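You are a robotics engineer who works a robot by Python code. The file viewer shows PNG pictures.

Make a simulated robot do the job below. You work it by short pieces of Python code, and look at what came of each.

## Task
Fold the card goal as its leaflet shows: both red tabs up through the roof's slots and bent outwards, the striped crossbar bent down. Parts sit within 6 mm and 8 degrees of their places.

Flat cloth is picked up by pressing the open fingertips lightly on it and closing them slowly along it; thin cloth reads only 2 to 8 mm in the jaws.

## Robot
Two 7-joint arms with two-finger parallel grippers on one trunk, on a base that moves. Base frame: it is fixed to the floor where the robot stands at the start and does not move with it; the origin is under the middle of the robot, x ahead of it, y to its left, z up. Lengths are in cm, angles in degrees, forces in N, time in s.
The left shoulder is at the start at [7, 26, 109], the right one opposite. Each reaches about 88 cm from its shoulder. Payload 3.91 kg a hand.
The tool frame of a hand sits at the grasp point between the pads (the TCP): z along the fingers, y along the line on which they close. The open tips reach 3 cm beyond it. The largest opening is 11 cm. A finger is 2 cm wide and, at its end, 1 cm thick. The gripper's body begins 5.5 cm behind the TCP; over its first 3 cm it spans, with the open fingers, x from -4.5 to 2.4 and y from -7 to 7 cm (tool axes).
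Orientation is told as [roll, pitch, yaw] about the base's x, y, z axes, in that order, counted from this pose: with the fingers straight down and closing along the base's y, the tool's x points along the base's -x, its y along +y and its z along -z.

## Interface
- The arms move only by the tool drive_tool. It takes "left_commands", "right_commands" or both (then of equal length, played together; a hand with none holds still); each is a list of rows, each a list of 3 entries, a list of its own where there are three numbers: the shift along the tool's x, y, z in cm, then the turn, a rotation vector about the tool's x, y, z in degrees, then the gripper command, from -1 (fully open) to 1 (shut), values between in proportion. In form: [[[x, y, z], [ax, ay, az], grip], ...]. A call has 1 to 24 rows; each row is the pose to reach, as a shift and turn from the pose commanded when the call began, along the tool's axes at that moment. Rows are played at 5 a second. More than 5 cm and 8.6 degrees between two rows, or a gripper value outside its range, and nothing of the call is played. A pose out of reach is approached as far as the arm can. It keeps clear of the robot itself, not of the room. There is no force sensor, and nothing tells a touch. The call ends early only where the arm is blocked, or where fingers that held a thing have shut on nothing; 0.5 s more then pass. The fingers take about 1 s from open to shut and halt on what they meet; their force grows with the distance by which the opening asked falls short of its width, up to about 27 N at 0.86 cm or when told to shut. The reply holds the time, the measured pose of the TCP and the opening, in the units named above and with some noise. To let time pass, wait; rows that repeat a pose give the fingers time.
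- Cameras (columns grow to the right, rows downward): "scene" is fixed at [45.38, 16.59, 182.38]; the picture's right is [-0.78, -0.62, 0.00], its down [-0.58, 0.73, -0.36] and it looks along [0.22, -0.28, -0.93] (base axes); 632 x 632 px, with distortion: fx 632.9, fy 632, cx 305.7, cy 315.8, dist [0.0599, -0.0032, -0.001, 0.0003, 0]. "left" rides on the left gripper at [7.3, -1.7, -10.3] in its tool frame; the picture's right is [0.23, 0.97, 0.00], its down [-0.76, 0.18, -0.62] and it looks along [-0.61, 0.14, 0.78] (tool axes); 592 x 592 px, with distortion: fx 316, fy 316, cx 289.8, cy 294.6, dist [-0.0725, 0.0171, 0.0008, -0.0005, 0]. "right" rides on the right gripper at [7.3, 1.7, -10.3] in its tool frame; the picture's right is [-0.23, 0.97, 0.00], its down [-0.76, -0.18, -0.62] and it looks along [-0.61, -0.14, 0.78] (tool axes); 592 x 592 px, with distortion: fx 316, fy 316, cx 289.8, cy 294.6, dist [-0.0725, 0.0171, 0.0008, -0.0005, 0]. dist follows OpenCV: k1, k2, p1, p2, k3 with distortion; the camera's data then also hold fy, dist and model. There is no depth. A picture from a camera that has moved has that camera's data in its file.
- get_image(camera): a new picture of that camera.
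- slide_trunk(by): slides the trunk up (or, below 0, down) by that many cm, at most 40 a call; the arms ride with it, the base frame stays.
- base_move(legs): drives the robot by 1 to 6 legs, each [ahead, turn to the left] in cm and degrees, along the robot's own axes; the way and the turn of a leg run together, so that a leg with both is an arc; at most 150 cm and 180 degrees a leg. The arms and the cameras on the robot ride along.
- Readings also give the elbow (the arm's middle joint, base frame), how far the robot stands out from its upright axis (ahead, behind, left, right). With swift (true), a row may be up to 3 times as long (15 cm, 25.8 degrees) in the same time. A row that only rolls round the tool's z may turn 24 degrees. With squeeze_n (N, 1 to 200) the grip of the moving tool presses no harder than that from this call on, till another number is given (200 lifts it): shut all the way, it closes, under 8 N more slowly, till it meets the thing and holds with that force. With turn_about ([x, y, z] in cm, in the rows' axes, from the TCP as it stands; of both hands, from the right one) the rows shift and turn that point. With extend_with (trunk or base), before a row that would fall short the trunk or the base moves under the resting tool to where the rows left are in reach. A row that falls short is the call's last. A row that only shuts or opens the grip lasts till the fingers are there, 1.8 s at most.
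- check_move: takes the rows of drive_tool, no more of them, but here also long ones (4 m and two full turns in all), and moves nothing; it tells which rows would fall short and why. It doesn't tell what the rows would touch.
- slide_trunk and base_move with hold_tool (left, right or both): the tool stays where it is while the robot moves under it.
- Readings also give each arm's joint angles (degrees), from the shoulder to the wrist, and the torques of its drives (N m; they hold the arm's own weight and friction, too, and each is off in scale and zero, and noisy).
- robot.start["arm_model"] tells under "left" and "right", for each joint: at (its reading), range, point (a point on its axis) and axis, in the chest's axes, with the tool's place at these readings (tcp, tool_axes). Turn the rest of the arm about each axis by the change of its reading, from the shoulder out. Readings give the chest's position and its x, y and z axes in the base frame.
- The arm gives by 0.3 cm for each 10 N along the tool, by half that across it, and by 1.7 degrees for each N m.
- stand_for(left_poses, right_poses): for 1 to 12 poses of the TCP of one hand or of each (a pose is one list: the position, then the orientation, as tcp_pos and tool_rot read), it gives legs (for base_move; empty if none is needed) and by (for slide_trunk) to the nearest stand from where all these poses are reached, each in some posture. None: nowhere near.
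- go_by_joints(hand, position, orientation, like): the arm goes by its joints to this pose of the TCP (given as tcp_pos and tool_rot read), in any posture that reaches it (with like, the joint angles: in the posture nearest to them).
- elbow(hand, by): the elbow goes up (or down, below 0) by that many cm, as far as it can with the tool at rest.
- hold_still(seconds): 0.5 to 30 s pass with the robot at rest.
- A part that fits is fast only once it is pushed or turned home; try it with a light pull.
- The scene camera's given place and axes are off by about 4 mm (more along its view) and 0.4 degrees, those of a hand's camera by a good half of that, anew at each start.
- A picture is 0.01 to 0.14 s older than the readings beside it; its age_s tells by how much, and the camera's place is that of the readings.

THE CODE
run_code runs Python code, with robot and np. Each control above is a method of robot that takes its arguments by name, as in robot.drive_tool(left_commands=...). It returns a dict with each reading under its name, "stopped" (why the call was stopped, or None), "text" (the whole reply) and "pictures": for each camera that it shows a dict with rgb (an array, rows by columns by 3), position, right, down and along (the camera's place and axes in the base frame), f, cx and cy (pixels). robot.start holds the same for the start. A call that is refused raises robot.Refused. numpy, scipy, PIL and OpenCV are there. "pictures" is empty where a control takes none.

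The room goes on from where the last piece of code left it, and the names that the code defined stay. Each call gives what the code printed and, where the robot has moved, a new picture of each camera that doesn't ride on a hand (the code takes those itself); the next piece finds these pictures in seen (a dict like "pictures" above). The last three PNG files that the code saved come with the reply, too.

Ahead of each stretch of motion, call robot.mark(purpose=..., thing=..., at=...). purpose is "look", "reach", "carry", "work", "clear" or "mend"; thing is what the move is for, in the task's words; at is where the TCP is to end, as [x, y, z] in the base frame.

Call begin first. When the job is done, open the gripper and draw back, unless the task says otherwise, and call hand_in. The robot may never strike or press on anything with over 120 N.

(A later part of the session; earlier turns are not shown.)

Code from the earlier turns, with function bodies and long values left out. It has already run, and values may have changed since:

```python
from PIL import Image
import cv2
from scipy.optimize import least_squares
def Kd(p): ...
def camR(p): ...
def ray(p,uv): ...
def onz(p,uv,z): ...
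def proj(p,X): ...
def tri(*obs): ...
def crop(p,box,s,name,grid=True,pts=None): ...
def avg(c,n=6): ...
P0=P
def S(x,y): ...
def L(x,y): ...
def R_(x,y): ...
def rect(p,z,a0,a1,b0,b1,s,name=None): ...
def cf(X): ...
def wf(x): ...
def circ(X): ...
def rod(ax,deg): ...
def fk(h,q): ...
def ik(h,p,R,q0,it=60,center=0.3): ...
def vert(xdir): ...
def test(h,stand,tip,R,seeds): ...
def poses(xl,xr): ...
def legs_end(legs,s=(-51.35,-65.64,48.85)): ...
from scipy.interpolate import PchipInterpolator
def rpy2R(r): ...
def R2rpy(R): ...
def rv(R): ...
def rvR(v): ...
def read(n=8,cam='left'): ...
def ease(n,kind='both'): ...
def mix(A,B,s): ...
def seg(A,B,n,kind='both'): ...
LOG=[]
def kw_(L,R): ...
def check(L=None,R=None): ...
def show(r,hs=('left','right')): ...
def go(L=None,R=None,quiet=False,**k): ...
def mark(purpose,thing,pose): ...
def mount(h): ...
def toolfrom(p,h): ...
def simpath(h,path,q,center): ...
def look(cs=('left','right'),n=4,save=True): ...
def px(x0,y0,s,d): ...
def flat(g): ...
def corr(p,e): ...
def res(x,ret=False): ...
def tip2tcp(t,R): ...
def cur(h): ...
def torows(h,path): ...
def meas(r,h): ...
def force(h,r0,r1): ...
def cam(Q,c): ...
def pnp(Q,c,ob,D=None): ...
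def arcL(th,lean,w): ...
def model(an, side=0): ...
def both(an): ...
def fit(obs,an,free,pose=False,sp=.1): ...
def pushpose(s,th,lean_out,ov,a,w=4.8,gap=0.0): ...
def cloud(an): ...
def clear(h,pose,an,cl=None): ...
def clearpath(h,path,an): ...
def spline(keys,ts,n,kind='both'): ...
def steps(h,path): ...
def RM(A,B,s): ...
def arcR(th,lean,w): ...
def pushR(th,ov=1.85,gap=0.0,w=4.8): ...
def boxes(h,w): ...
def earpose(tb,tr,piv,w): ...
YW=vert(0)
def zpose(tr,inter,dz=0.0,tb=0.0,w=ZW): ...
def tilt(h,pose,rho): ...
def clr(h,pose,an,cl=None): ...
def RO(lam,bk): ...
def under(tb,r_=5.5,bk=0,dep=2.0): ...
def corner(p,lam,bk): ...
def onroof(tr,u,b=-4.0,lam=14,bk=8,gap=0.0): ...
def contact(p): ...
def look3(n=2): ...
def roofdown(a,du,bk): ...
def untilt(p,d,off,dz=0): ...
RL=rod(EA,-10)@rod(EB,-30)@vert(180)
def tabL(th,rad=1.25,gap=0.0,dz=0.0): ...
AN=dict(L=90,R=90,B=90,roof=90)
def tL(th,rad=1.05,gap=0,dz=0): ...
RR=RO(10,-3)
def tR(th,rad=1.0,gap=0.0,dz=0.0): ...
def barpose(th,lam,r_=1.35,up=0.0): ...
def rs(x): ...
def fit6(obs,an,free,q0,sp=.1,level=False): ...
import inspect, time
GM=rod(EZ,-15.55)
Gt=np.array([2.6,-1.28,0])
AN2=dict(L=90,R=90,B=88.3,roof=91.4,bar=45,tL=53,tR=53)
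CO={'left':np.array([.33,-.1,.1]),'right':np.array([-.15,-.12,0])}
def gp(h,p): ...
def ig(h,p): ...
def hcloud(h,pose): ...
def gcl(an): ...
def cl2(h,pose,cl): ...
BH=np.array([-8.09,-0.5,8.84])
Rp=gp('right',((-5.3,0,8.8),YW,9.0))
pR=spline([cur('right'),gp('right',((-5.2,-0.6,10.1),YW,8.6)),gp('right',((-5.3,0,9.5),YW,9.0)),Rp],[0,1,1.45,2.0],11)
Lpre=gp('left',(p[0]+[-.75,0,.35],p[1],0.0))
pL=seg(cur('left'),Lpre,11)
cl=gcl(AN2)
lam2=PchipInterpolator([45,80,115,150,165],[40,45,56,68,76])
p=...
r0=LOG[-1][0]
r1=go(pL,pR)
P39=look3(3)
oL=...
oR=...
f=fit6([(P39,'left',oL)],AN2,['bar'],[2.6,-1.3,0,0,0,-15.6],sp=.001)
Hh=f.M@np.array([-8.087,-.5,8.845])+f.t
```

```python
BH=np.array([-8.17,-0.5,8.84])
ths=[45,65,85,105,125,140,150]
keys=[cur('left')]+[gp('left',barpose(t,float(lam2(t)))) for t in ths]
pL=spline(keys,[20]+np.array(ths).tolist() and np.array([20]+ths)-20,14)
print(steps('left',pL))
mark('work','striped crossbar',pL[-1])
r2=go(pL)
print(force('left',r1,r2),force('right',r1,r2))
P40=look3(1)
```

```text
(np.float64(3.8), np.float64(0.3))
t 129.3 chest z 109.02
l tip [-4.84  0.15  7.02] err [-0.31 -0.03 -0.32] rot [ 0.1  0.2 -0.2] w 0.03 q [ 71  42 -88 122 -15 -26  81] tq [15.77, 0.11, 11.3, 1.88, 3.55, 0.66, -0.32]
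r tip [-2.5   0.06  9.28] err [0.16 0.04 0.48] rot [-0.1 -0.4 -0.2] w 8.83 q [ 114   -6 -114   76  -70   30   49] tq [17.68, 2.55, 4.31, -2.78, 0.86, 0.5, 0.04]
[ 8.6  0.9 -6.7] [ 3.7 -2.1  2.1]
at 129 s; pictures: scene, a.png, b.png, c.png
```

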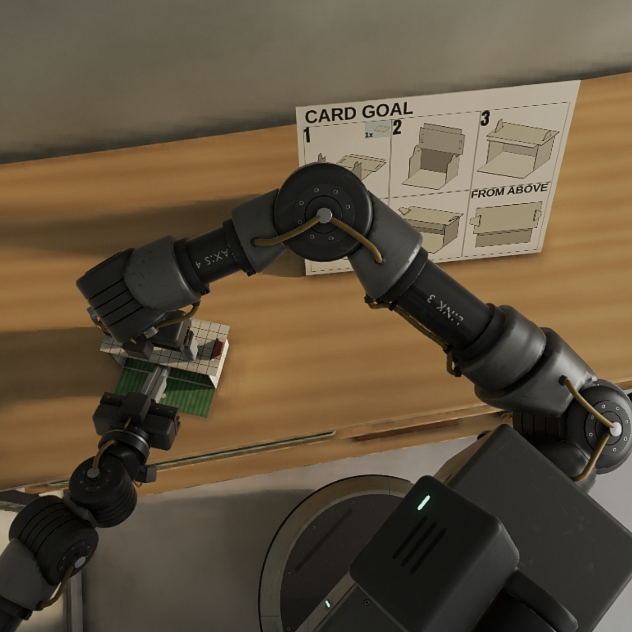

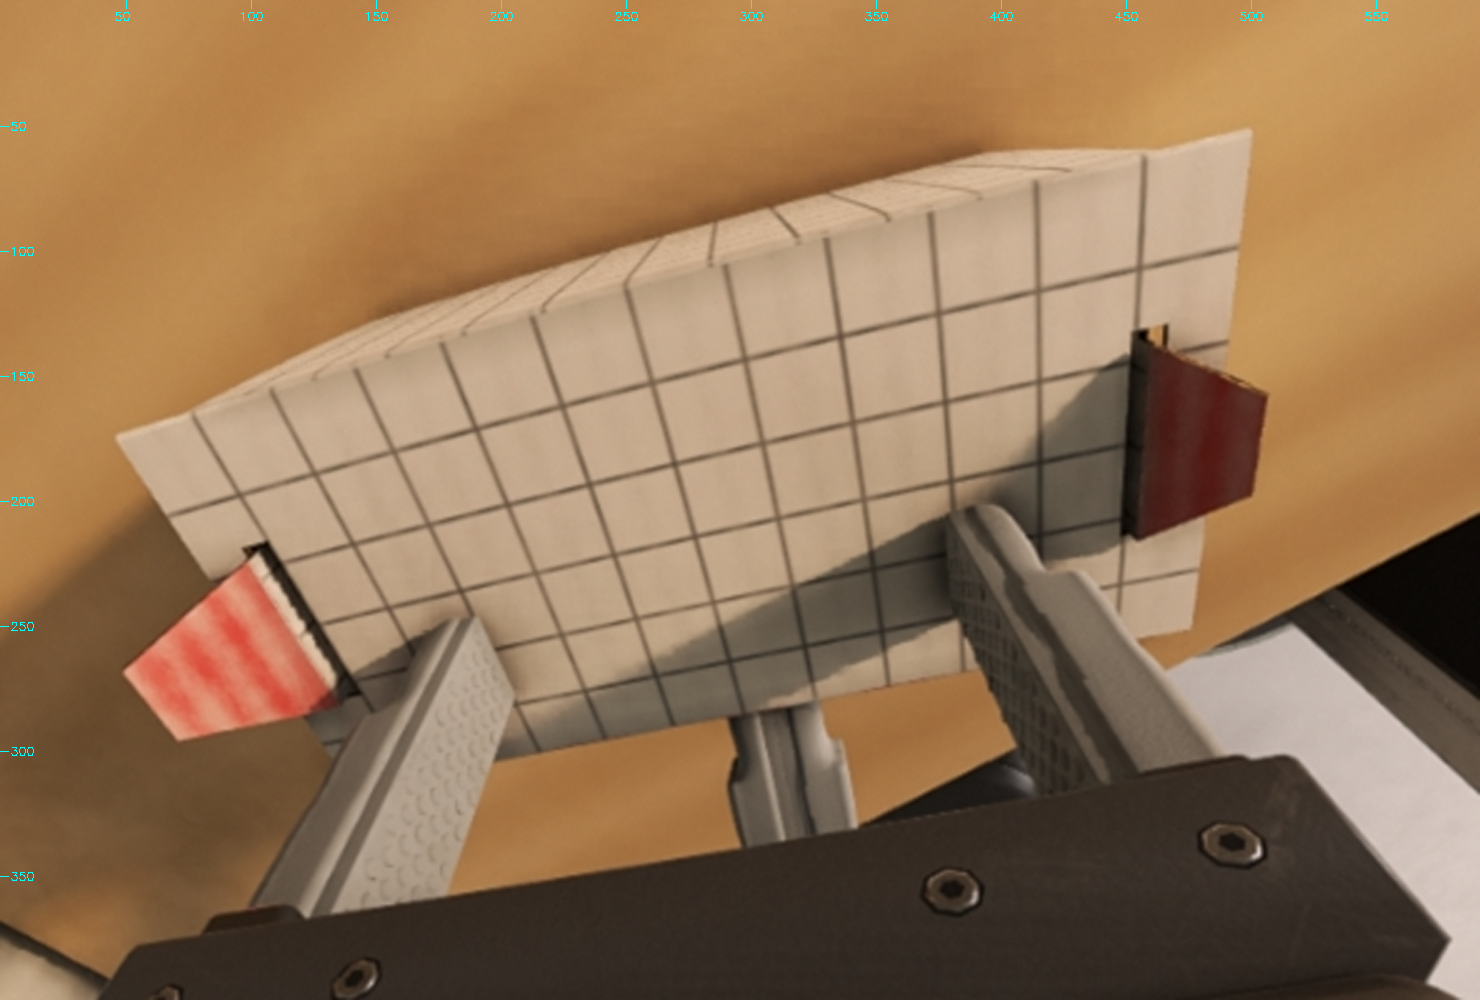

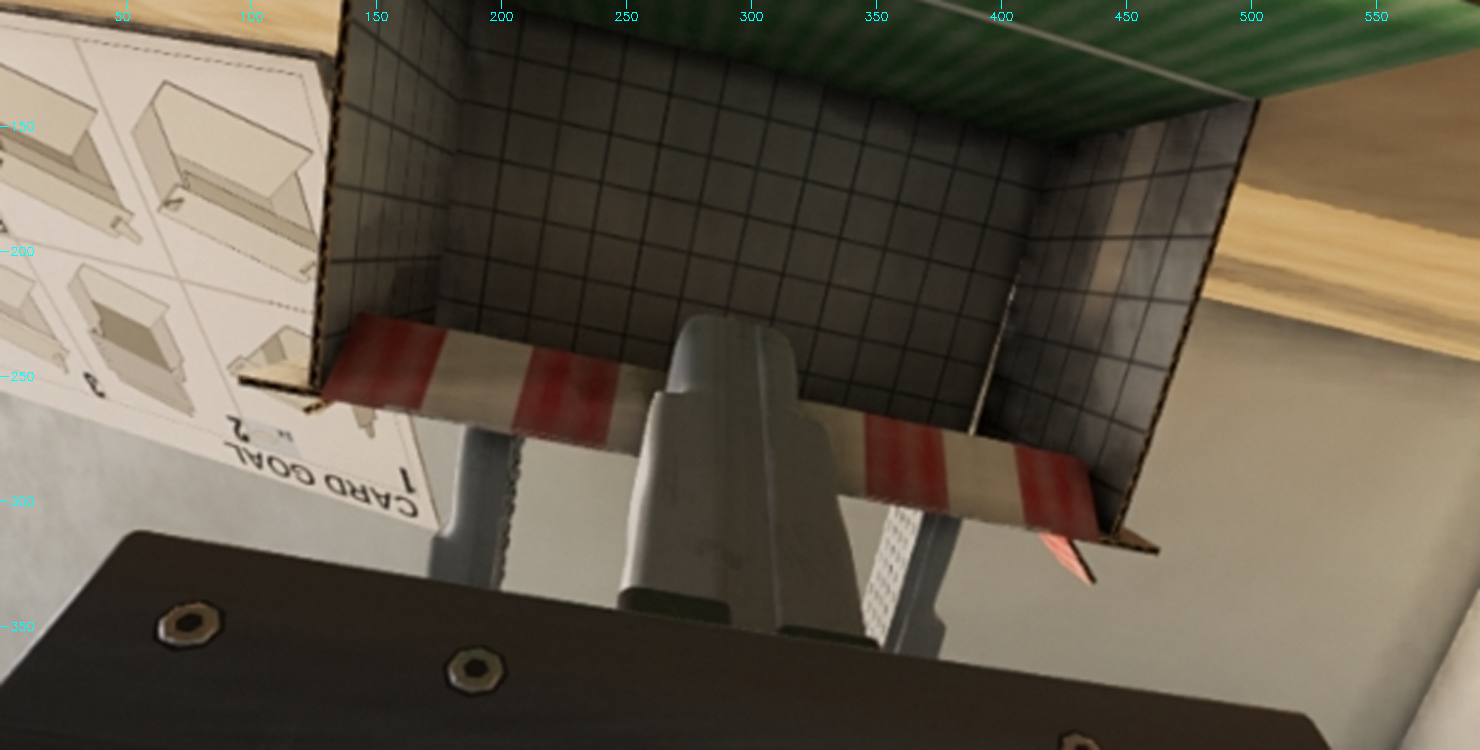

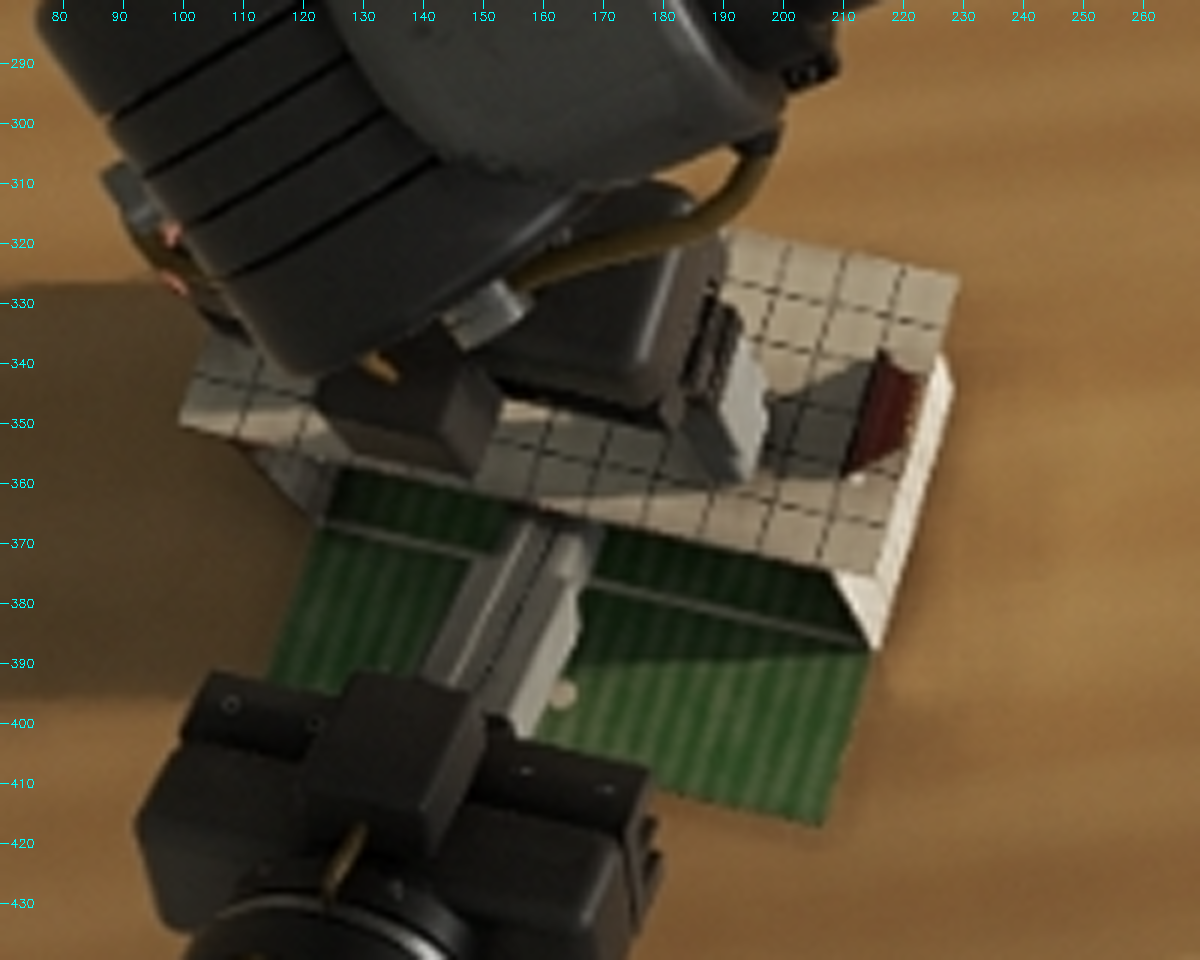

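```python
oL=px(0,100,2.5,{'lineL':(1254,100),"roofRf'":(238,384),"roofLf'":(1159,554),"barRf'":(361,314),"barLf'":(1086,459),"barLn'":(1102,539),"barRn'":(322,396),'LTtf':(1092,583),'BL':(1052,142)})
f=fit6([(P40,'left',oL)],dict(AN2,bar=130),['bar'],[2.8,-1.3,0,0,0,-15.6],sp=.001)
Hh=f.M@np.array([-8.087,-.5,8.845])+f.t;t,R=meas(r2,'left');U=t+R@[-1,0,.2];print(Hh,'U rel hinge',GM.T@(U-Hh))
crop(P40['left'],(90,200,190,280),10,'a.png');crop(P40['left'],(390,260,490,340),10,'b.png')
im=Image.fromarray(P40['left']['rgb'].astype(np.uint8)).crop((0,110,180,320)).rotate(180).resize((1080,1260),Image.BICUBIC);im.save('c.png')
```

```text
{'bar': (139.4, 1.1)} pose [  2.97  -1.28   0.22  -0.06  -0.39 -15.78] rms 1.3 cam shift [array([-0., -0., -0.])]
[-5.     0.465  9.012] U rel hinge [ 0.802 -0.265 -1.144]
at 129 s; pictures: a.png, b.png, c.png
```

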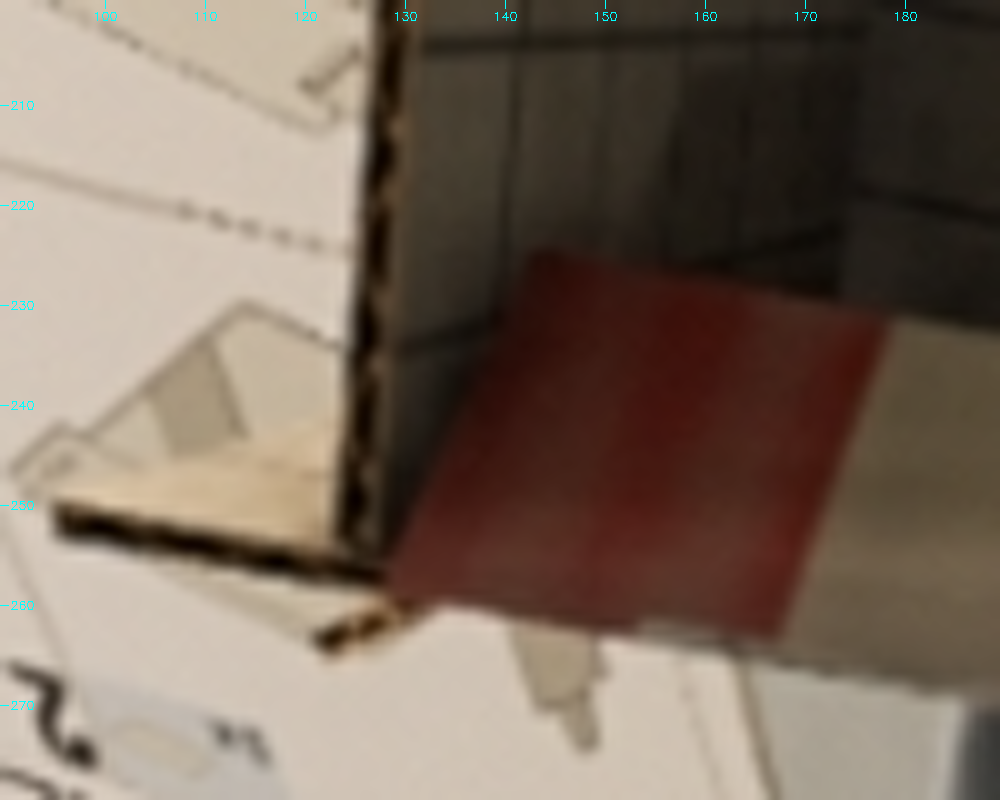

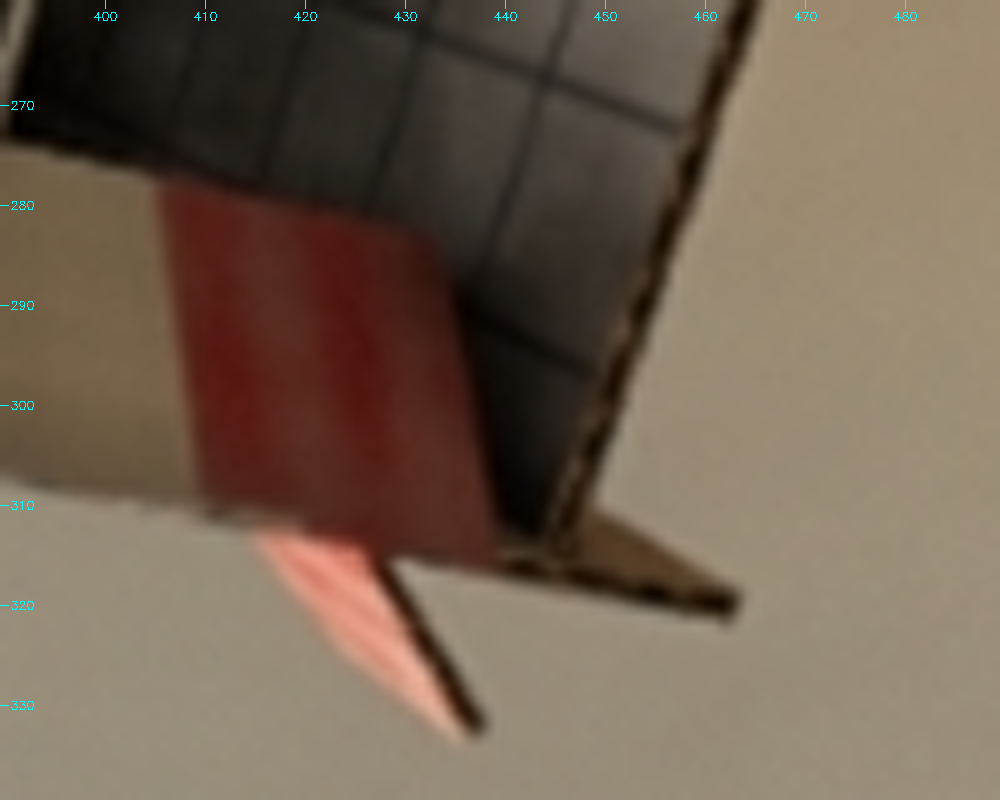

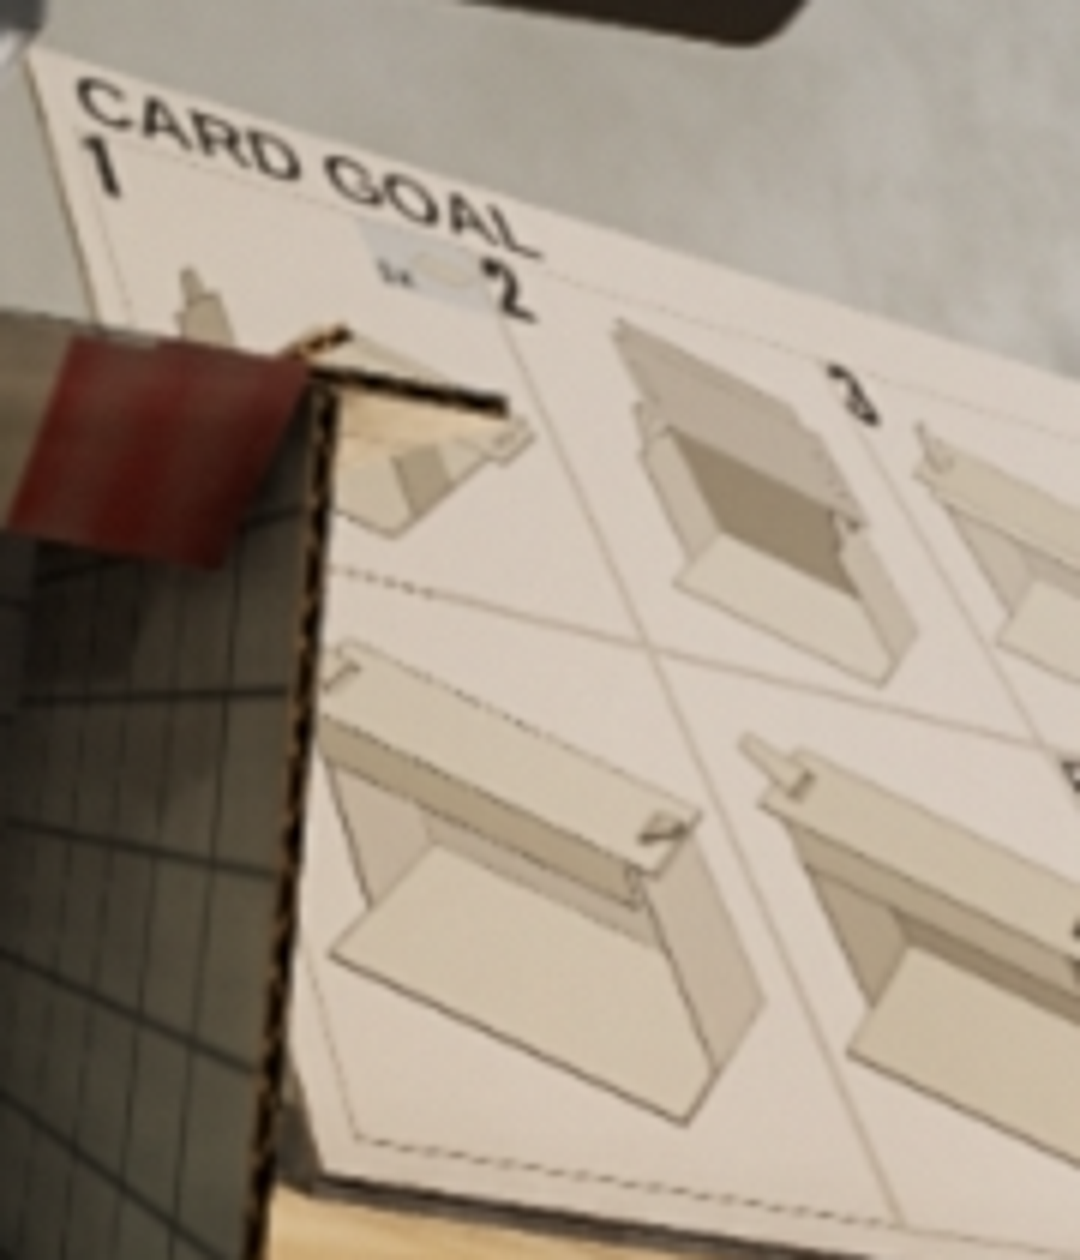

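```python
r3=robot.hold_still(seconds=3)
print(force('left',r2,r3))
keys=[cur('left')]+[gp('left',barpose(t,l)) for t,l in ((120,64),(90,59),(60,54))]
pL=spline(keys,[0,1,2,3],7)
mark('clear','striped crossbar',pL[-1])
r4=go(pL)
P41=look3(3)
```

```text
[0.2 1.1 0.3]
t 134.1 chest z 109.02
l tip [-6.62  0.62  7.1 ] err [-0.1  -0.11 -0.02] rot [-0.  -0.1 -0.1] w 0.03 q [ 84  39 -91 124 -35 -26 101] tq [14.41, -1.28, 9.56, 0.34, 1.74, 0.14, -0.27]
r tip [-2.53  0.06  9.28] err [0.12 0.04 0.48] rot [-0.1 -0.4 -0.1] w 8.83 q [ 114   -6 -114   76  -70   30   49] tq [18.24, 3.61, 4.2, -2.23, 0.63, 0.44, 0.05]
at 134 s; pictures: scene, a.png, b.png, c.png
```

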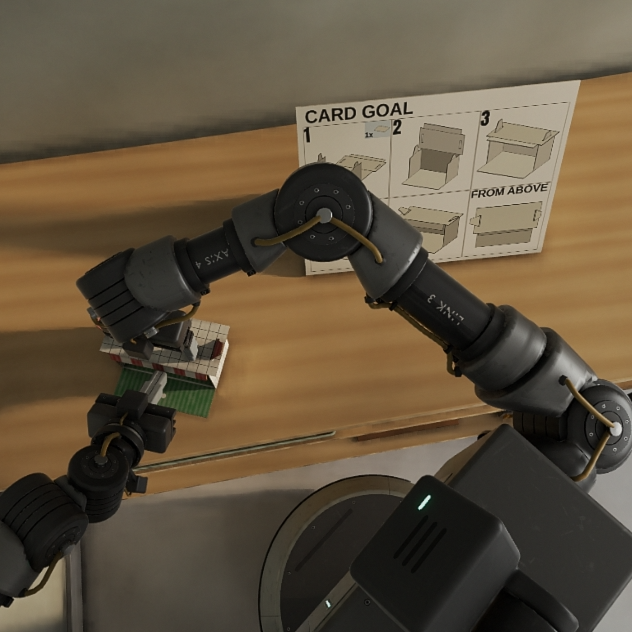

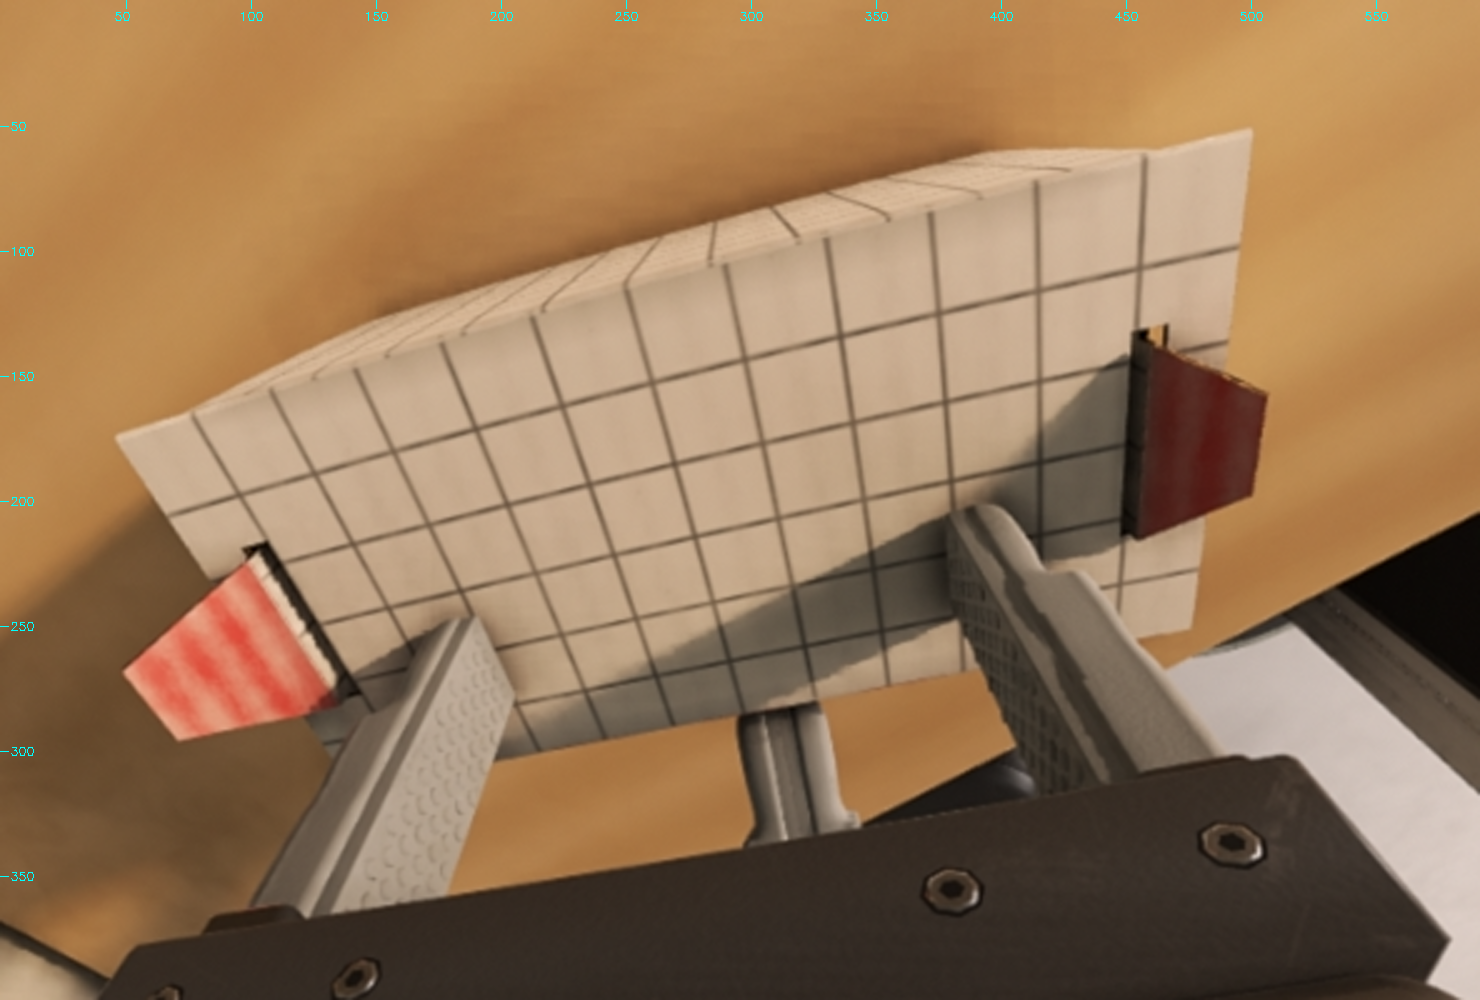

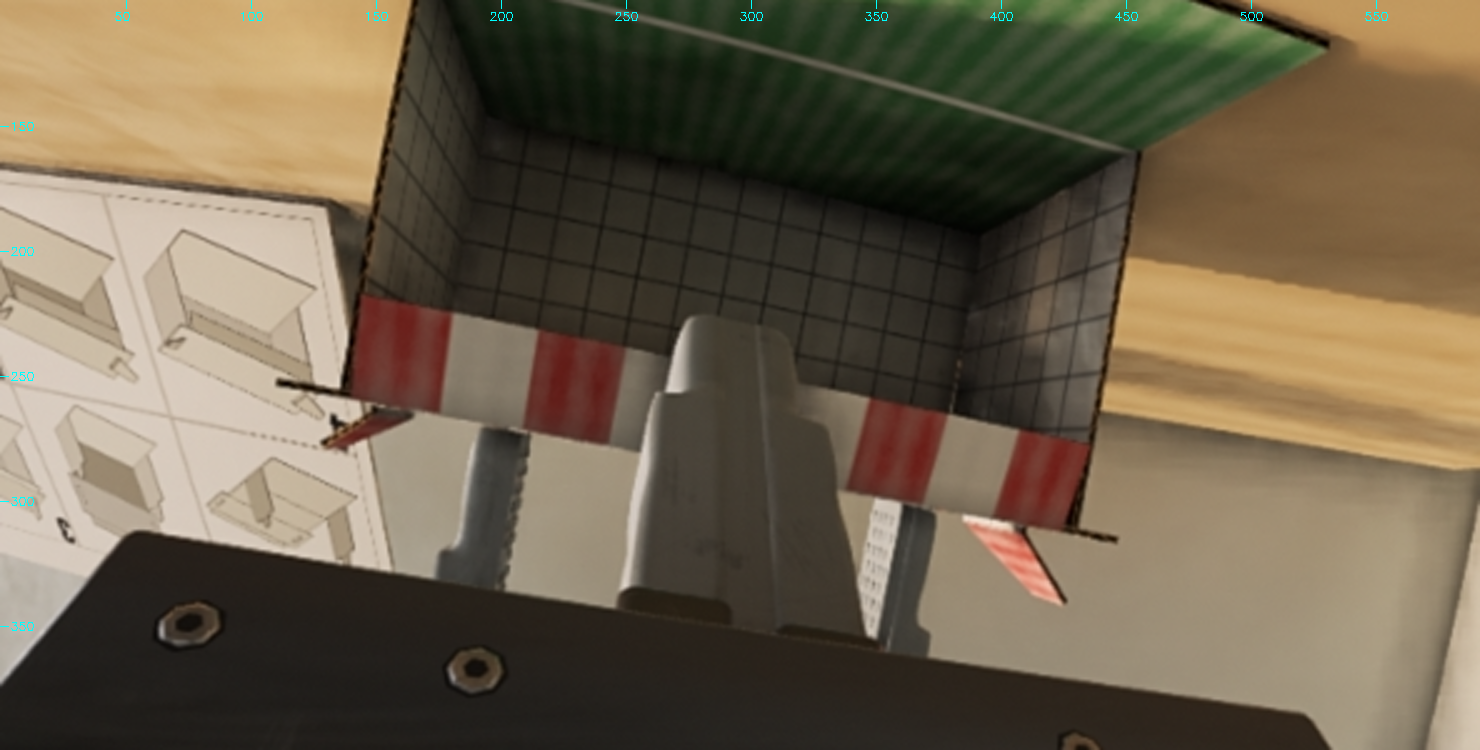

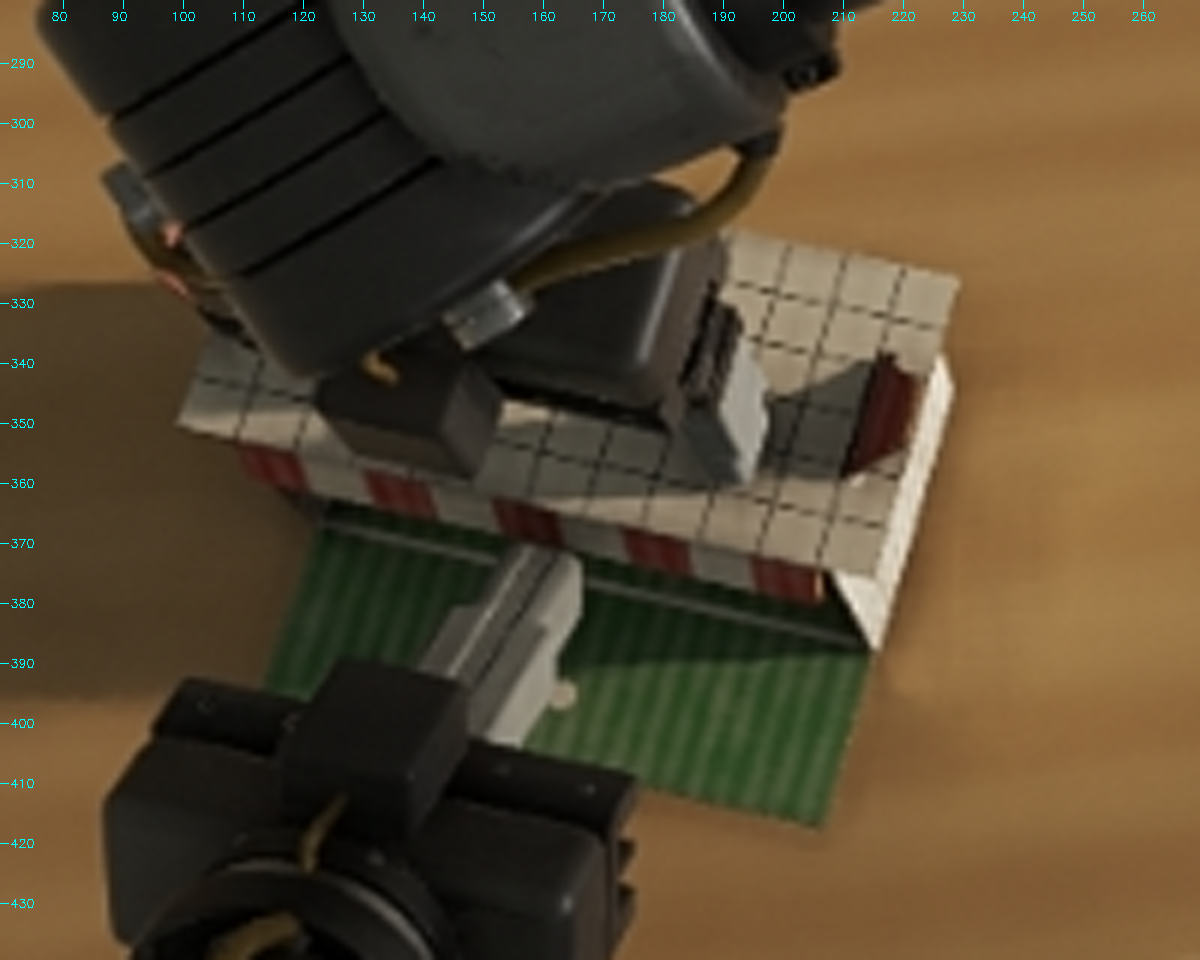

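```python
oL=px(0,100,2.5,{'lineL':(1138,153),'FL':(1329,47),"roofRf'":(277,385),"roofLf'":(1118,543),"barRf'":(364,295),"barLf'":(1089,445),"barLn'":(1066,529),"barRn'":(350,396),'LTtf':(1063,604),'LTtb':(1034,600),'BL':(979,235),'RTtf':(325,448)})
oS=px(70,280,6,{"roofRn'":(960,277),"roofLf'":(177,424),"roofRf'":(872,577),"barLf'":(247,481),"barRf'":(818,604),'FR':(823,829),'lineR':(872,650),"barRn'":(817,566)})
f=fit6([(P41,'left',oL)],dict(AN2,bar=80),['bar','tL','tR'],[2.8,-1.3,0,0,0,-15.6],sp=.001)
Hh=f.M@np.array([-8.087,-.5,8.845])+f.t;t,R=meas(r4,'left');U=t+R@[-1,0,.2];print(Hh,'U rel hinge',GM.T@(U-Hh))
f=fit6([(P41,'scene',oS)],dict(AN2,bar=80),['bar','B'],[2.8,-1.3,0,0,0,-15.6],level=True)
f=fit6([(P41,'left',oL),(P41,'right',oR),(P41,'scene',oS)],dict(AN2,bar=80),['L','R','B','roof','bar','tL','tR'],[2.8,-1.3,0,0,0,-15.6],level=True)
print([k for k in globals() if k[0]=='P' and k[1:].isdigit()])
```

```text
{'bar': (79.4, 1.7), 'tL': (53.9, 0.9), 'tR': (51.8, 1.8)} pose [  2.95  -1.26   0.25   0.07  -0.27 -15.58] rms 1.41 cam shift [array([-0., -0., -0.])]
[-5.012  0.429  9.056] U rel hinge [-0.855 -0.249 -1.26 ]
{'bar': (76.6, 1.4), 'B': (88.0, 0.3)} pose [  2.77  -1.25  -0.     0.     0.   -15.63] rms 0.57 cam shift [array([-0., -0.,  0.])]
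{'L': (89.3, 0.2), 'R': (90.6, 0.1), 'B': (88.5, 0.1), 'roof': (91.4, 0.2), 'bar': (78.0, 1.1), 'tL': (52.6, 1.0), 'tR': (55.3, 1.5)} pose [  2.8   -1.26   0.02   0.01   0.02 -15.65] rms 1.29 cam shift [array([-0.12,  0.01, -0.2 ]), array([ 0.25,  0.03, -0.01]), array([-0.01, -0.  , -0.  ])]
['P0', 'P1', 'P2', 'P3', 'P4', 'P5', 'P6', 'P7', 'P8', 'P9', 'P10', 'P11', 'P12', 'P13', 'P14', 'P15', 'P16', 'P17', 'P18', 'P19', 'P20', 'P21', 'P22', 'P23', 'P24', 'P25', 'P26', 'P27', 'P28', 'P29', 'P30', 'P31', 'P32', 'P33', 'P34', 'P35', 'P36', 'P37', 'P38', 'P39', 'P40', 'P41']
at 134 s; pictures: none, as the robot has not moved
```

```python
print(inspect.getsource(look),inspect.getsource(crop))
for k in ('P0','P1','P2','P3'):
    Q=globals()[k];print(k,type(Q),list(Q.keys()) if isinstance(Q,dict) else '')
crop(P0['scene'],(295,170,555,280),6,'a.png')
Q=look(('scene','left'),n=10,save=False)
crop(Q['scene'],(400,185,555,265),10,'b.png')
im=Image.fromarray(Q['left']['rgb'].astype(np.uint8)).crop((0,165,150,265)).rotate(180).resize((1500,1000),Image.BICUBIC);im.save('c.png')
P42=Q
```

```text
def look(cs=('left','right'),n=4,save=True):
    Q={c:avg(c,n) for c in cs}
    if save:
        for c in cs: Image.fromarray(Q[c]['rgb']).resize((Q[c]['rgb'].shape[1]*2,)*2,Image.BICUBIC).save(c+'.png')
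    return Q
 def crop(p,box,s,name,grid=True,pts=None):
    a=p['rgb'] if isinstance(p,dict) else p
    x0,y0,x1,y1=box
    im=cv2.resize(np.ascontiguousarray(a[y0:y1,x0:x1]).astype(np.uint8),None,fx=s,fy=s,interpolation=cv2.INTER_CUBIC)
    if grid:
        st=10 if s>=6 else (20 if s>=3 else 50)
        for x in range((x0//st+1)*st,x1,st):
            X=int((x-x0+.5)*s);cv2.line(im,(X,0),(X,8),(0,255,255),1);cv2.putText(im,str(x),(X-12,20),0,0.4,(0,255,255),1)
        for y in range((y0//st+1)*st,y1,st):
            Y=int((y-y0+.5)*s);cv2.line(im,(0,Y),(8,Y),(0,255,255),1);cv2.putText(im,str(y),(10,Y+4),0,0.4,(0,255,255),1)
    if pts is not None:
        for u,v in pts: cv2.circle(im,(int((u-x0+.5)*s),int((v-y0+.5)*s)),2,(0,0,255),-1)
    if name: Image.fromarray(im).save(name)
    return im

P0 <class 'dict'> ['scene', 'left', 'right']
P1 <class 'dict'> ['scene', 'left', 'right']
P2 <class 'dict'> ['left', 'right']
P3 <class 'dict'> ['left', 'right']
at 134 s; pictures: a.png, b.png, c.png
```

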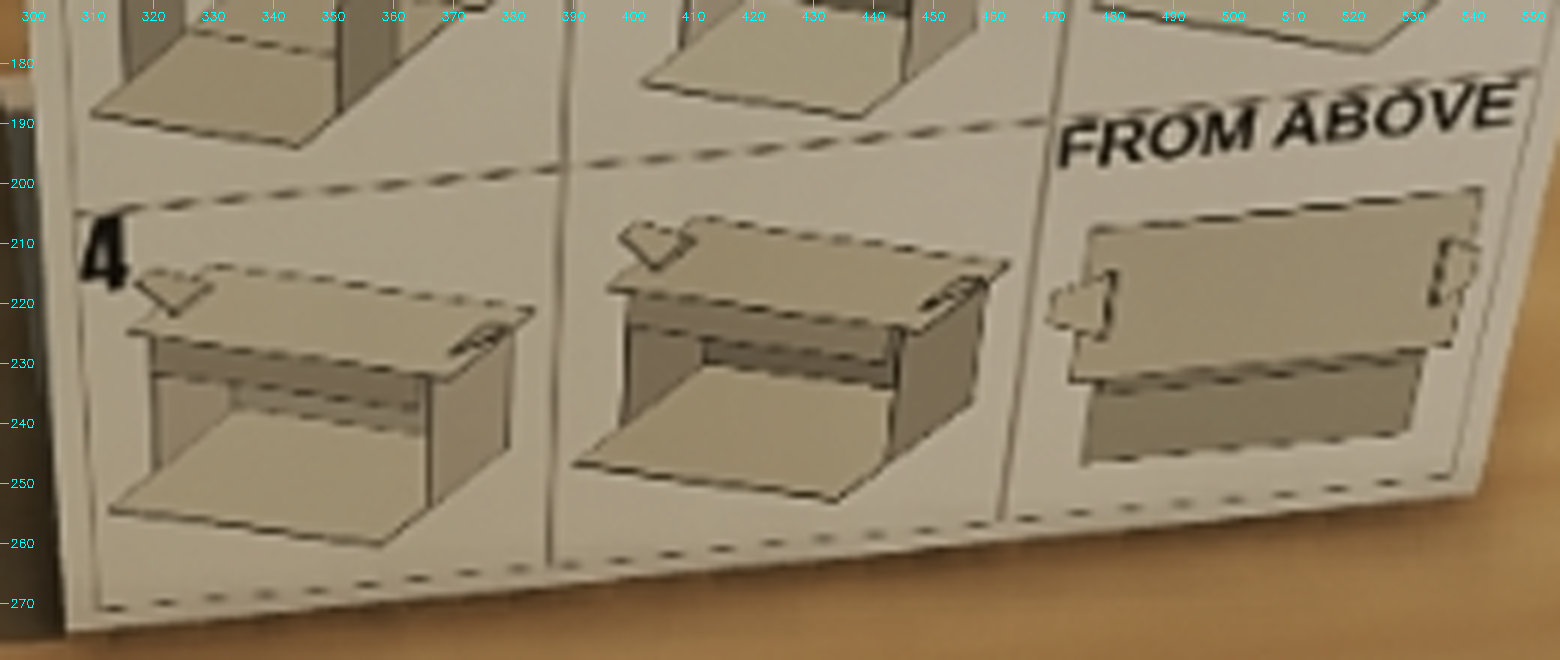

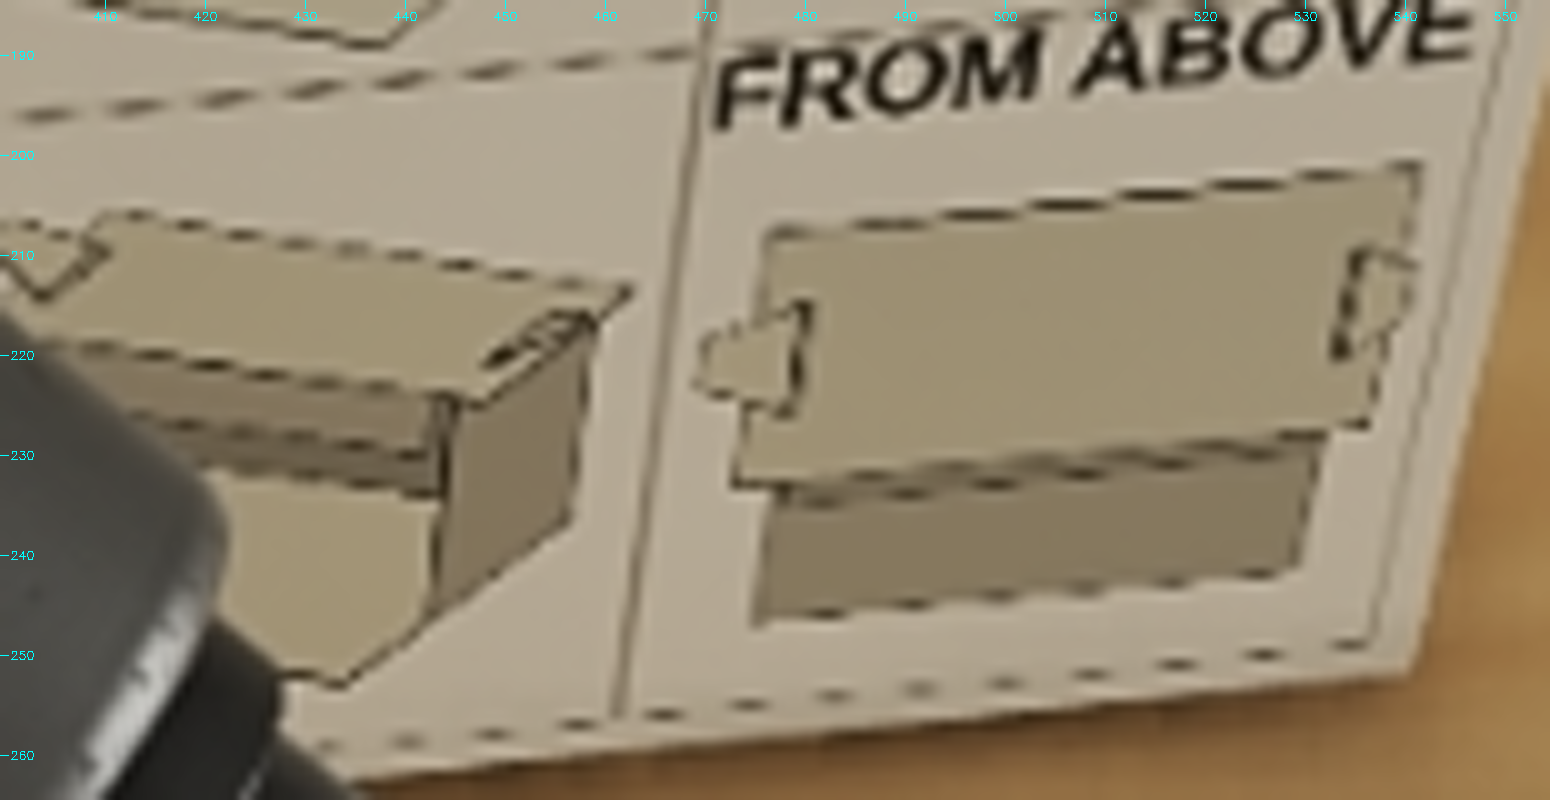

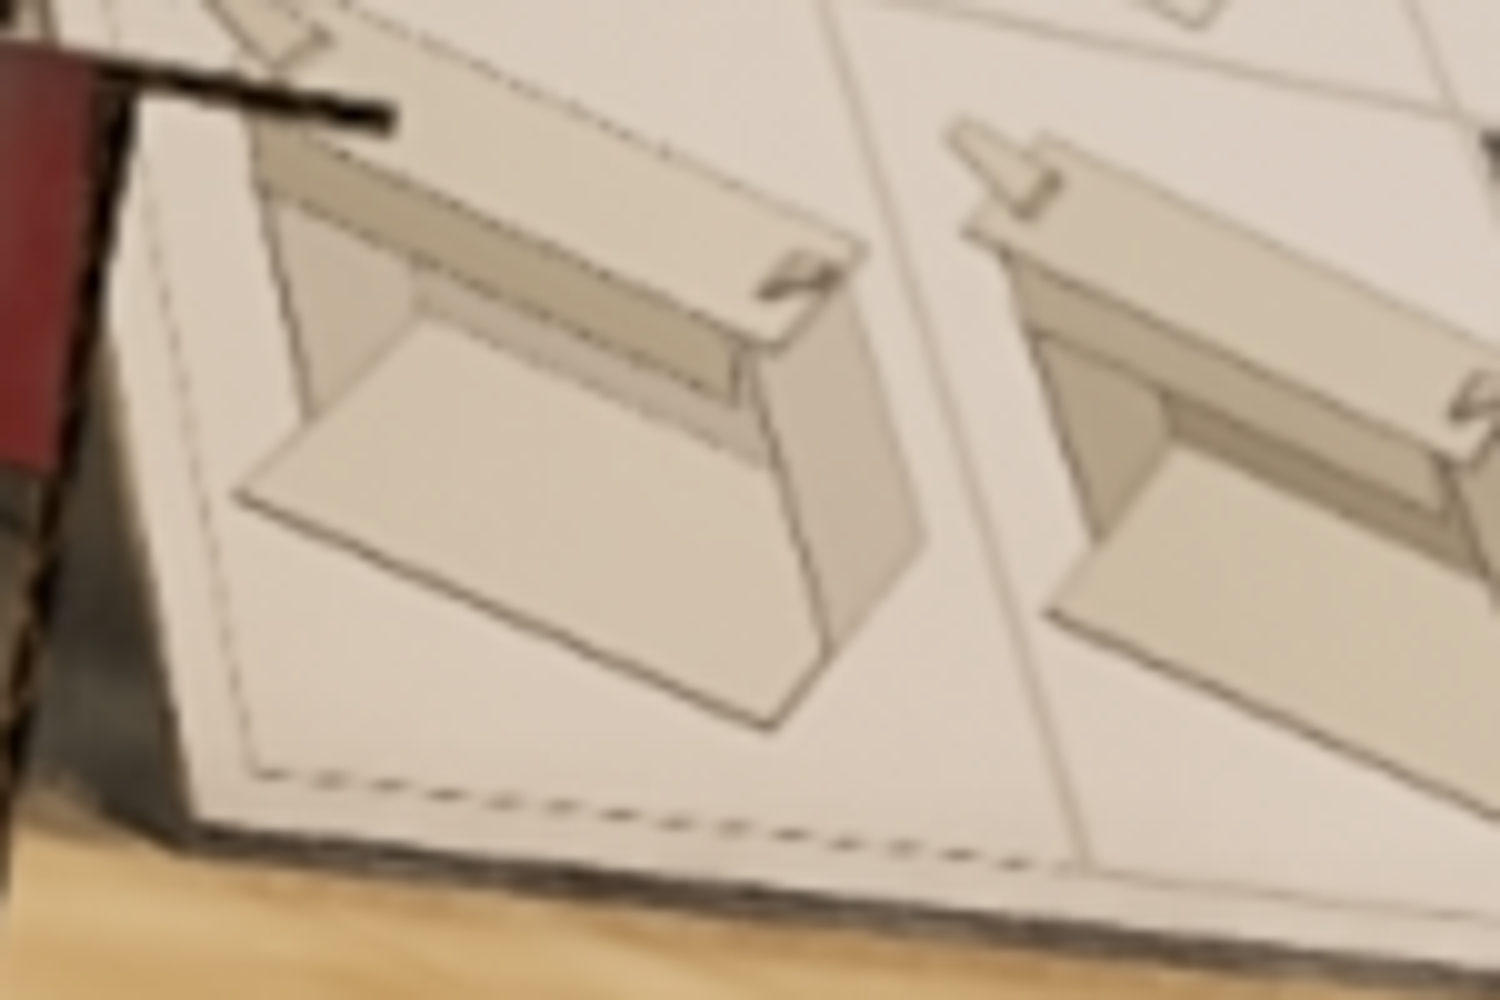

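```python
print(RL,rv(RL@vert(180).T),'\n',RR,rv(RR@YW.T))
from scipy.ndimage import map_coordinates
g=P42['scene']['rgb'].astype(float).mean(2)
# rectify FROM ABOVE drawing with roof corners + floor corners
src=np.array([[769,234],[1422,165],[1368,424],[734,486],[754,622],[1296,569]])/10+[400-.5,185-.5]
for back in (0.0,):
    dst=np.array([[9.167,0],[-9.167,0],[-9.167,-8.35],[9.167,-8.35],[7.956,-12.9],[-7.956,-12.9]])
    Hm,_=cv2.findHomography(dst,src);print((cv2.perspectiveTransform(dst[None],Hm)[0]-src).round(2))
    aa=np.arange(1,-14,-.05);bb=np.arange(12,-12,-.05);Bq,Aq=np.meshgrid(bb,aa)
    uv=cv2.perspectiveTransform(np.stack([Bq,Aq],-1),Hm);im=map_coordinates(g,[uv[...,1],uv[...,0]],order=3)
    pr=im[:,abs(bb)<6.5].mean(1)
    print([(round(aa[i],2),round(pr[i])) for i in range(1,len(aa)-1) if pr[i]<pr[i-1] and pr[i]<pr[i+1] and pr[i]<pr[max(0,i-6):i+7].max()-6])
    Image.fromarray(im.clip(0,255).astype(np.uint8)).resize((1440,900),Image.BICUBIC).save('a.png')
# panel 4 and 5 in the left camera: projective fit
def dlt(ob,an,free):
    ks=list(ob);uv=np.array([ob[k] for k in ks],float);m=uv.mean(0);uv=uv-m
    def rs(x):
        D=model(dict(an,**dict(zip(free,x[10:]))),.5);X=np.array([np.r_[D[k],1] for k in ks]);q=X@x[:8].reshape(2,4).T
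        return np.r_[(q/(1+q@x[8:10])[:,None]-uv).ravel()/.35,x[8:10]/3e-3]
    D=model(an,.5);X=np.array([np.r_[D[k],1] for k in ks]);A=np.linalg.lstsq(X,uv,rcond=None)[0].T
    f=least_squares(rs,np.r_[A.ravel(),0,0,[an[k] for k in free]],x_scale='jac');s=np.sqrt(np.diag(np.linalg.inv(f.jac.T@f.jac)))
    print(dict(zip(free,zip(f.x[10:].round(1),s[10:].round(1)))),np.sqrt((f.fun**2).mean()).round(2))
an=dict(AN,bar=75,tL=70,tR=70)
dlt(px(0,0,10,{'FL':(234,494),'FR':(772,730),'BR':(927,540),'BL':(428,316),'lineR':(830,652),'lineL':(310,418),'roofRn':(866,243),'roofRf':(776,350),'barRf':(736,404),'barLf':(262,188)}),an,['bar'])
dlt(px(0,0,6,{'FL':(108,511),'FR':(382,546),'BR':(509,449),'BL':(231,409),'lineR':(431,509),'roofRn':(537,310),'roofRf':(447,381),'roofLf':(128,331),'roofLn':(212,264),'barRf':(418,411),'barLf':(153,372),'LTtf':(135,283),'LTtb':(152,270)}),an,['bar','tL'])
dlt(px(0,0,6,{'FL':(572,463),'FR':(835,501),'BR':(972,402),'BL':(702,365),'lineR':(890,461),'roofRn':(1010,263),'roofRf':(918,333),'roofLf':(608,288),'roofLn':(693,217),'barRf':(886,364),'barLf':(629,325),'LTtf':(619,237),'LTtb':(635,223)}),an,['bar','tL'])
```

```text
[[-0.866  0.     0.5  ]
 [-0.087  0.985 -0.15 ]
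 [-0.492 -0.174 -0.853]] [ -9.77  -29.923   2.618] 
 [[ 0.999  0.     0.052]
 [-0.009 -0.985  0.173]
 [ 0.052 -0.174 -0.983]] [ 9.998 -2.992 -0.262]
[[ 0.12 -0.08]
 [-0.06 -0.1 ]
 [-0.05  0.22]
 [-0.12  0.31]
 [-0.02 -0.24]
 [ 0.12 -0.11]]
[(np.float64(0.75), 162), (np.float64(-0.1), 85), (np.float64(-0.9), 137), (np.float64(-8.55), 97), (np.float64(-9.0), 87), (np.float64(-12.8), 107)]
{'bar': (np.float64(69.5), np.float64(8.1))} 0.56
{'bar': (np.float64(77.6), np.float64(4.8)), 'tL': (np.float64(76.3), np.float64(2.8))} 0.62
{'bar': (np.float64(80.9), np.float64(4.5)), 'tL': (np.float64(74.4), np.float64(2.8))} 0.54
at 134 s; pictures: a.png
```

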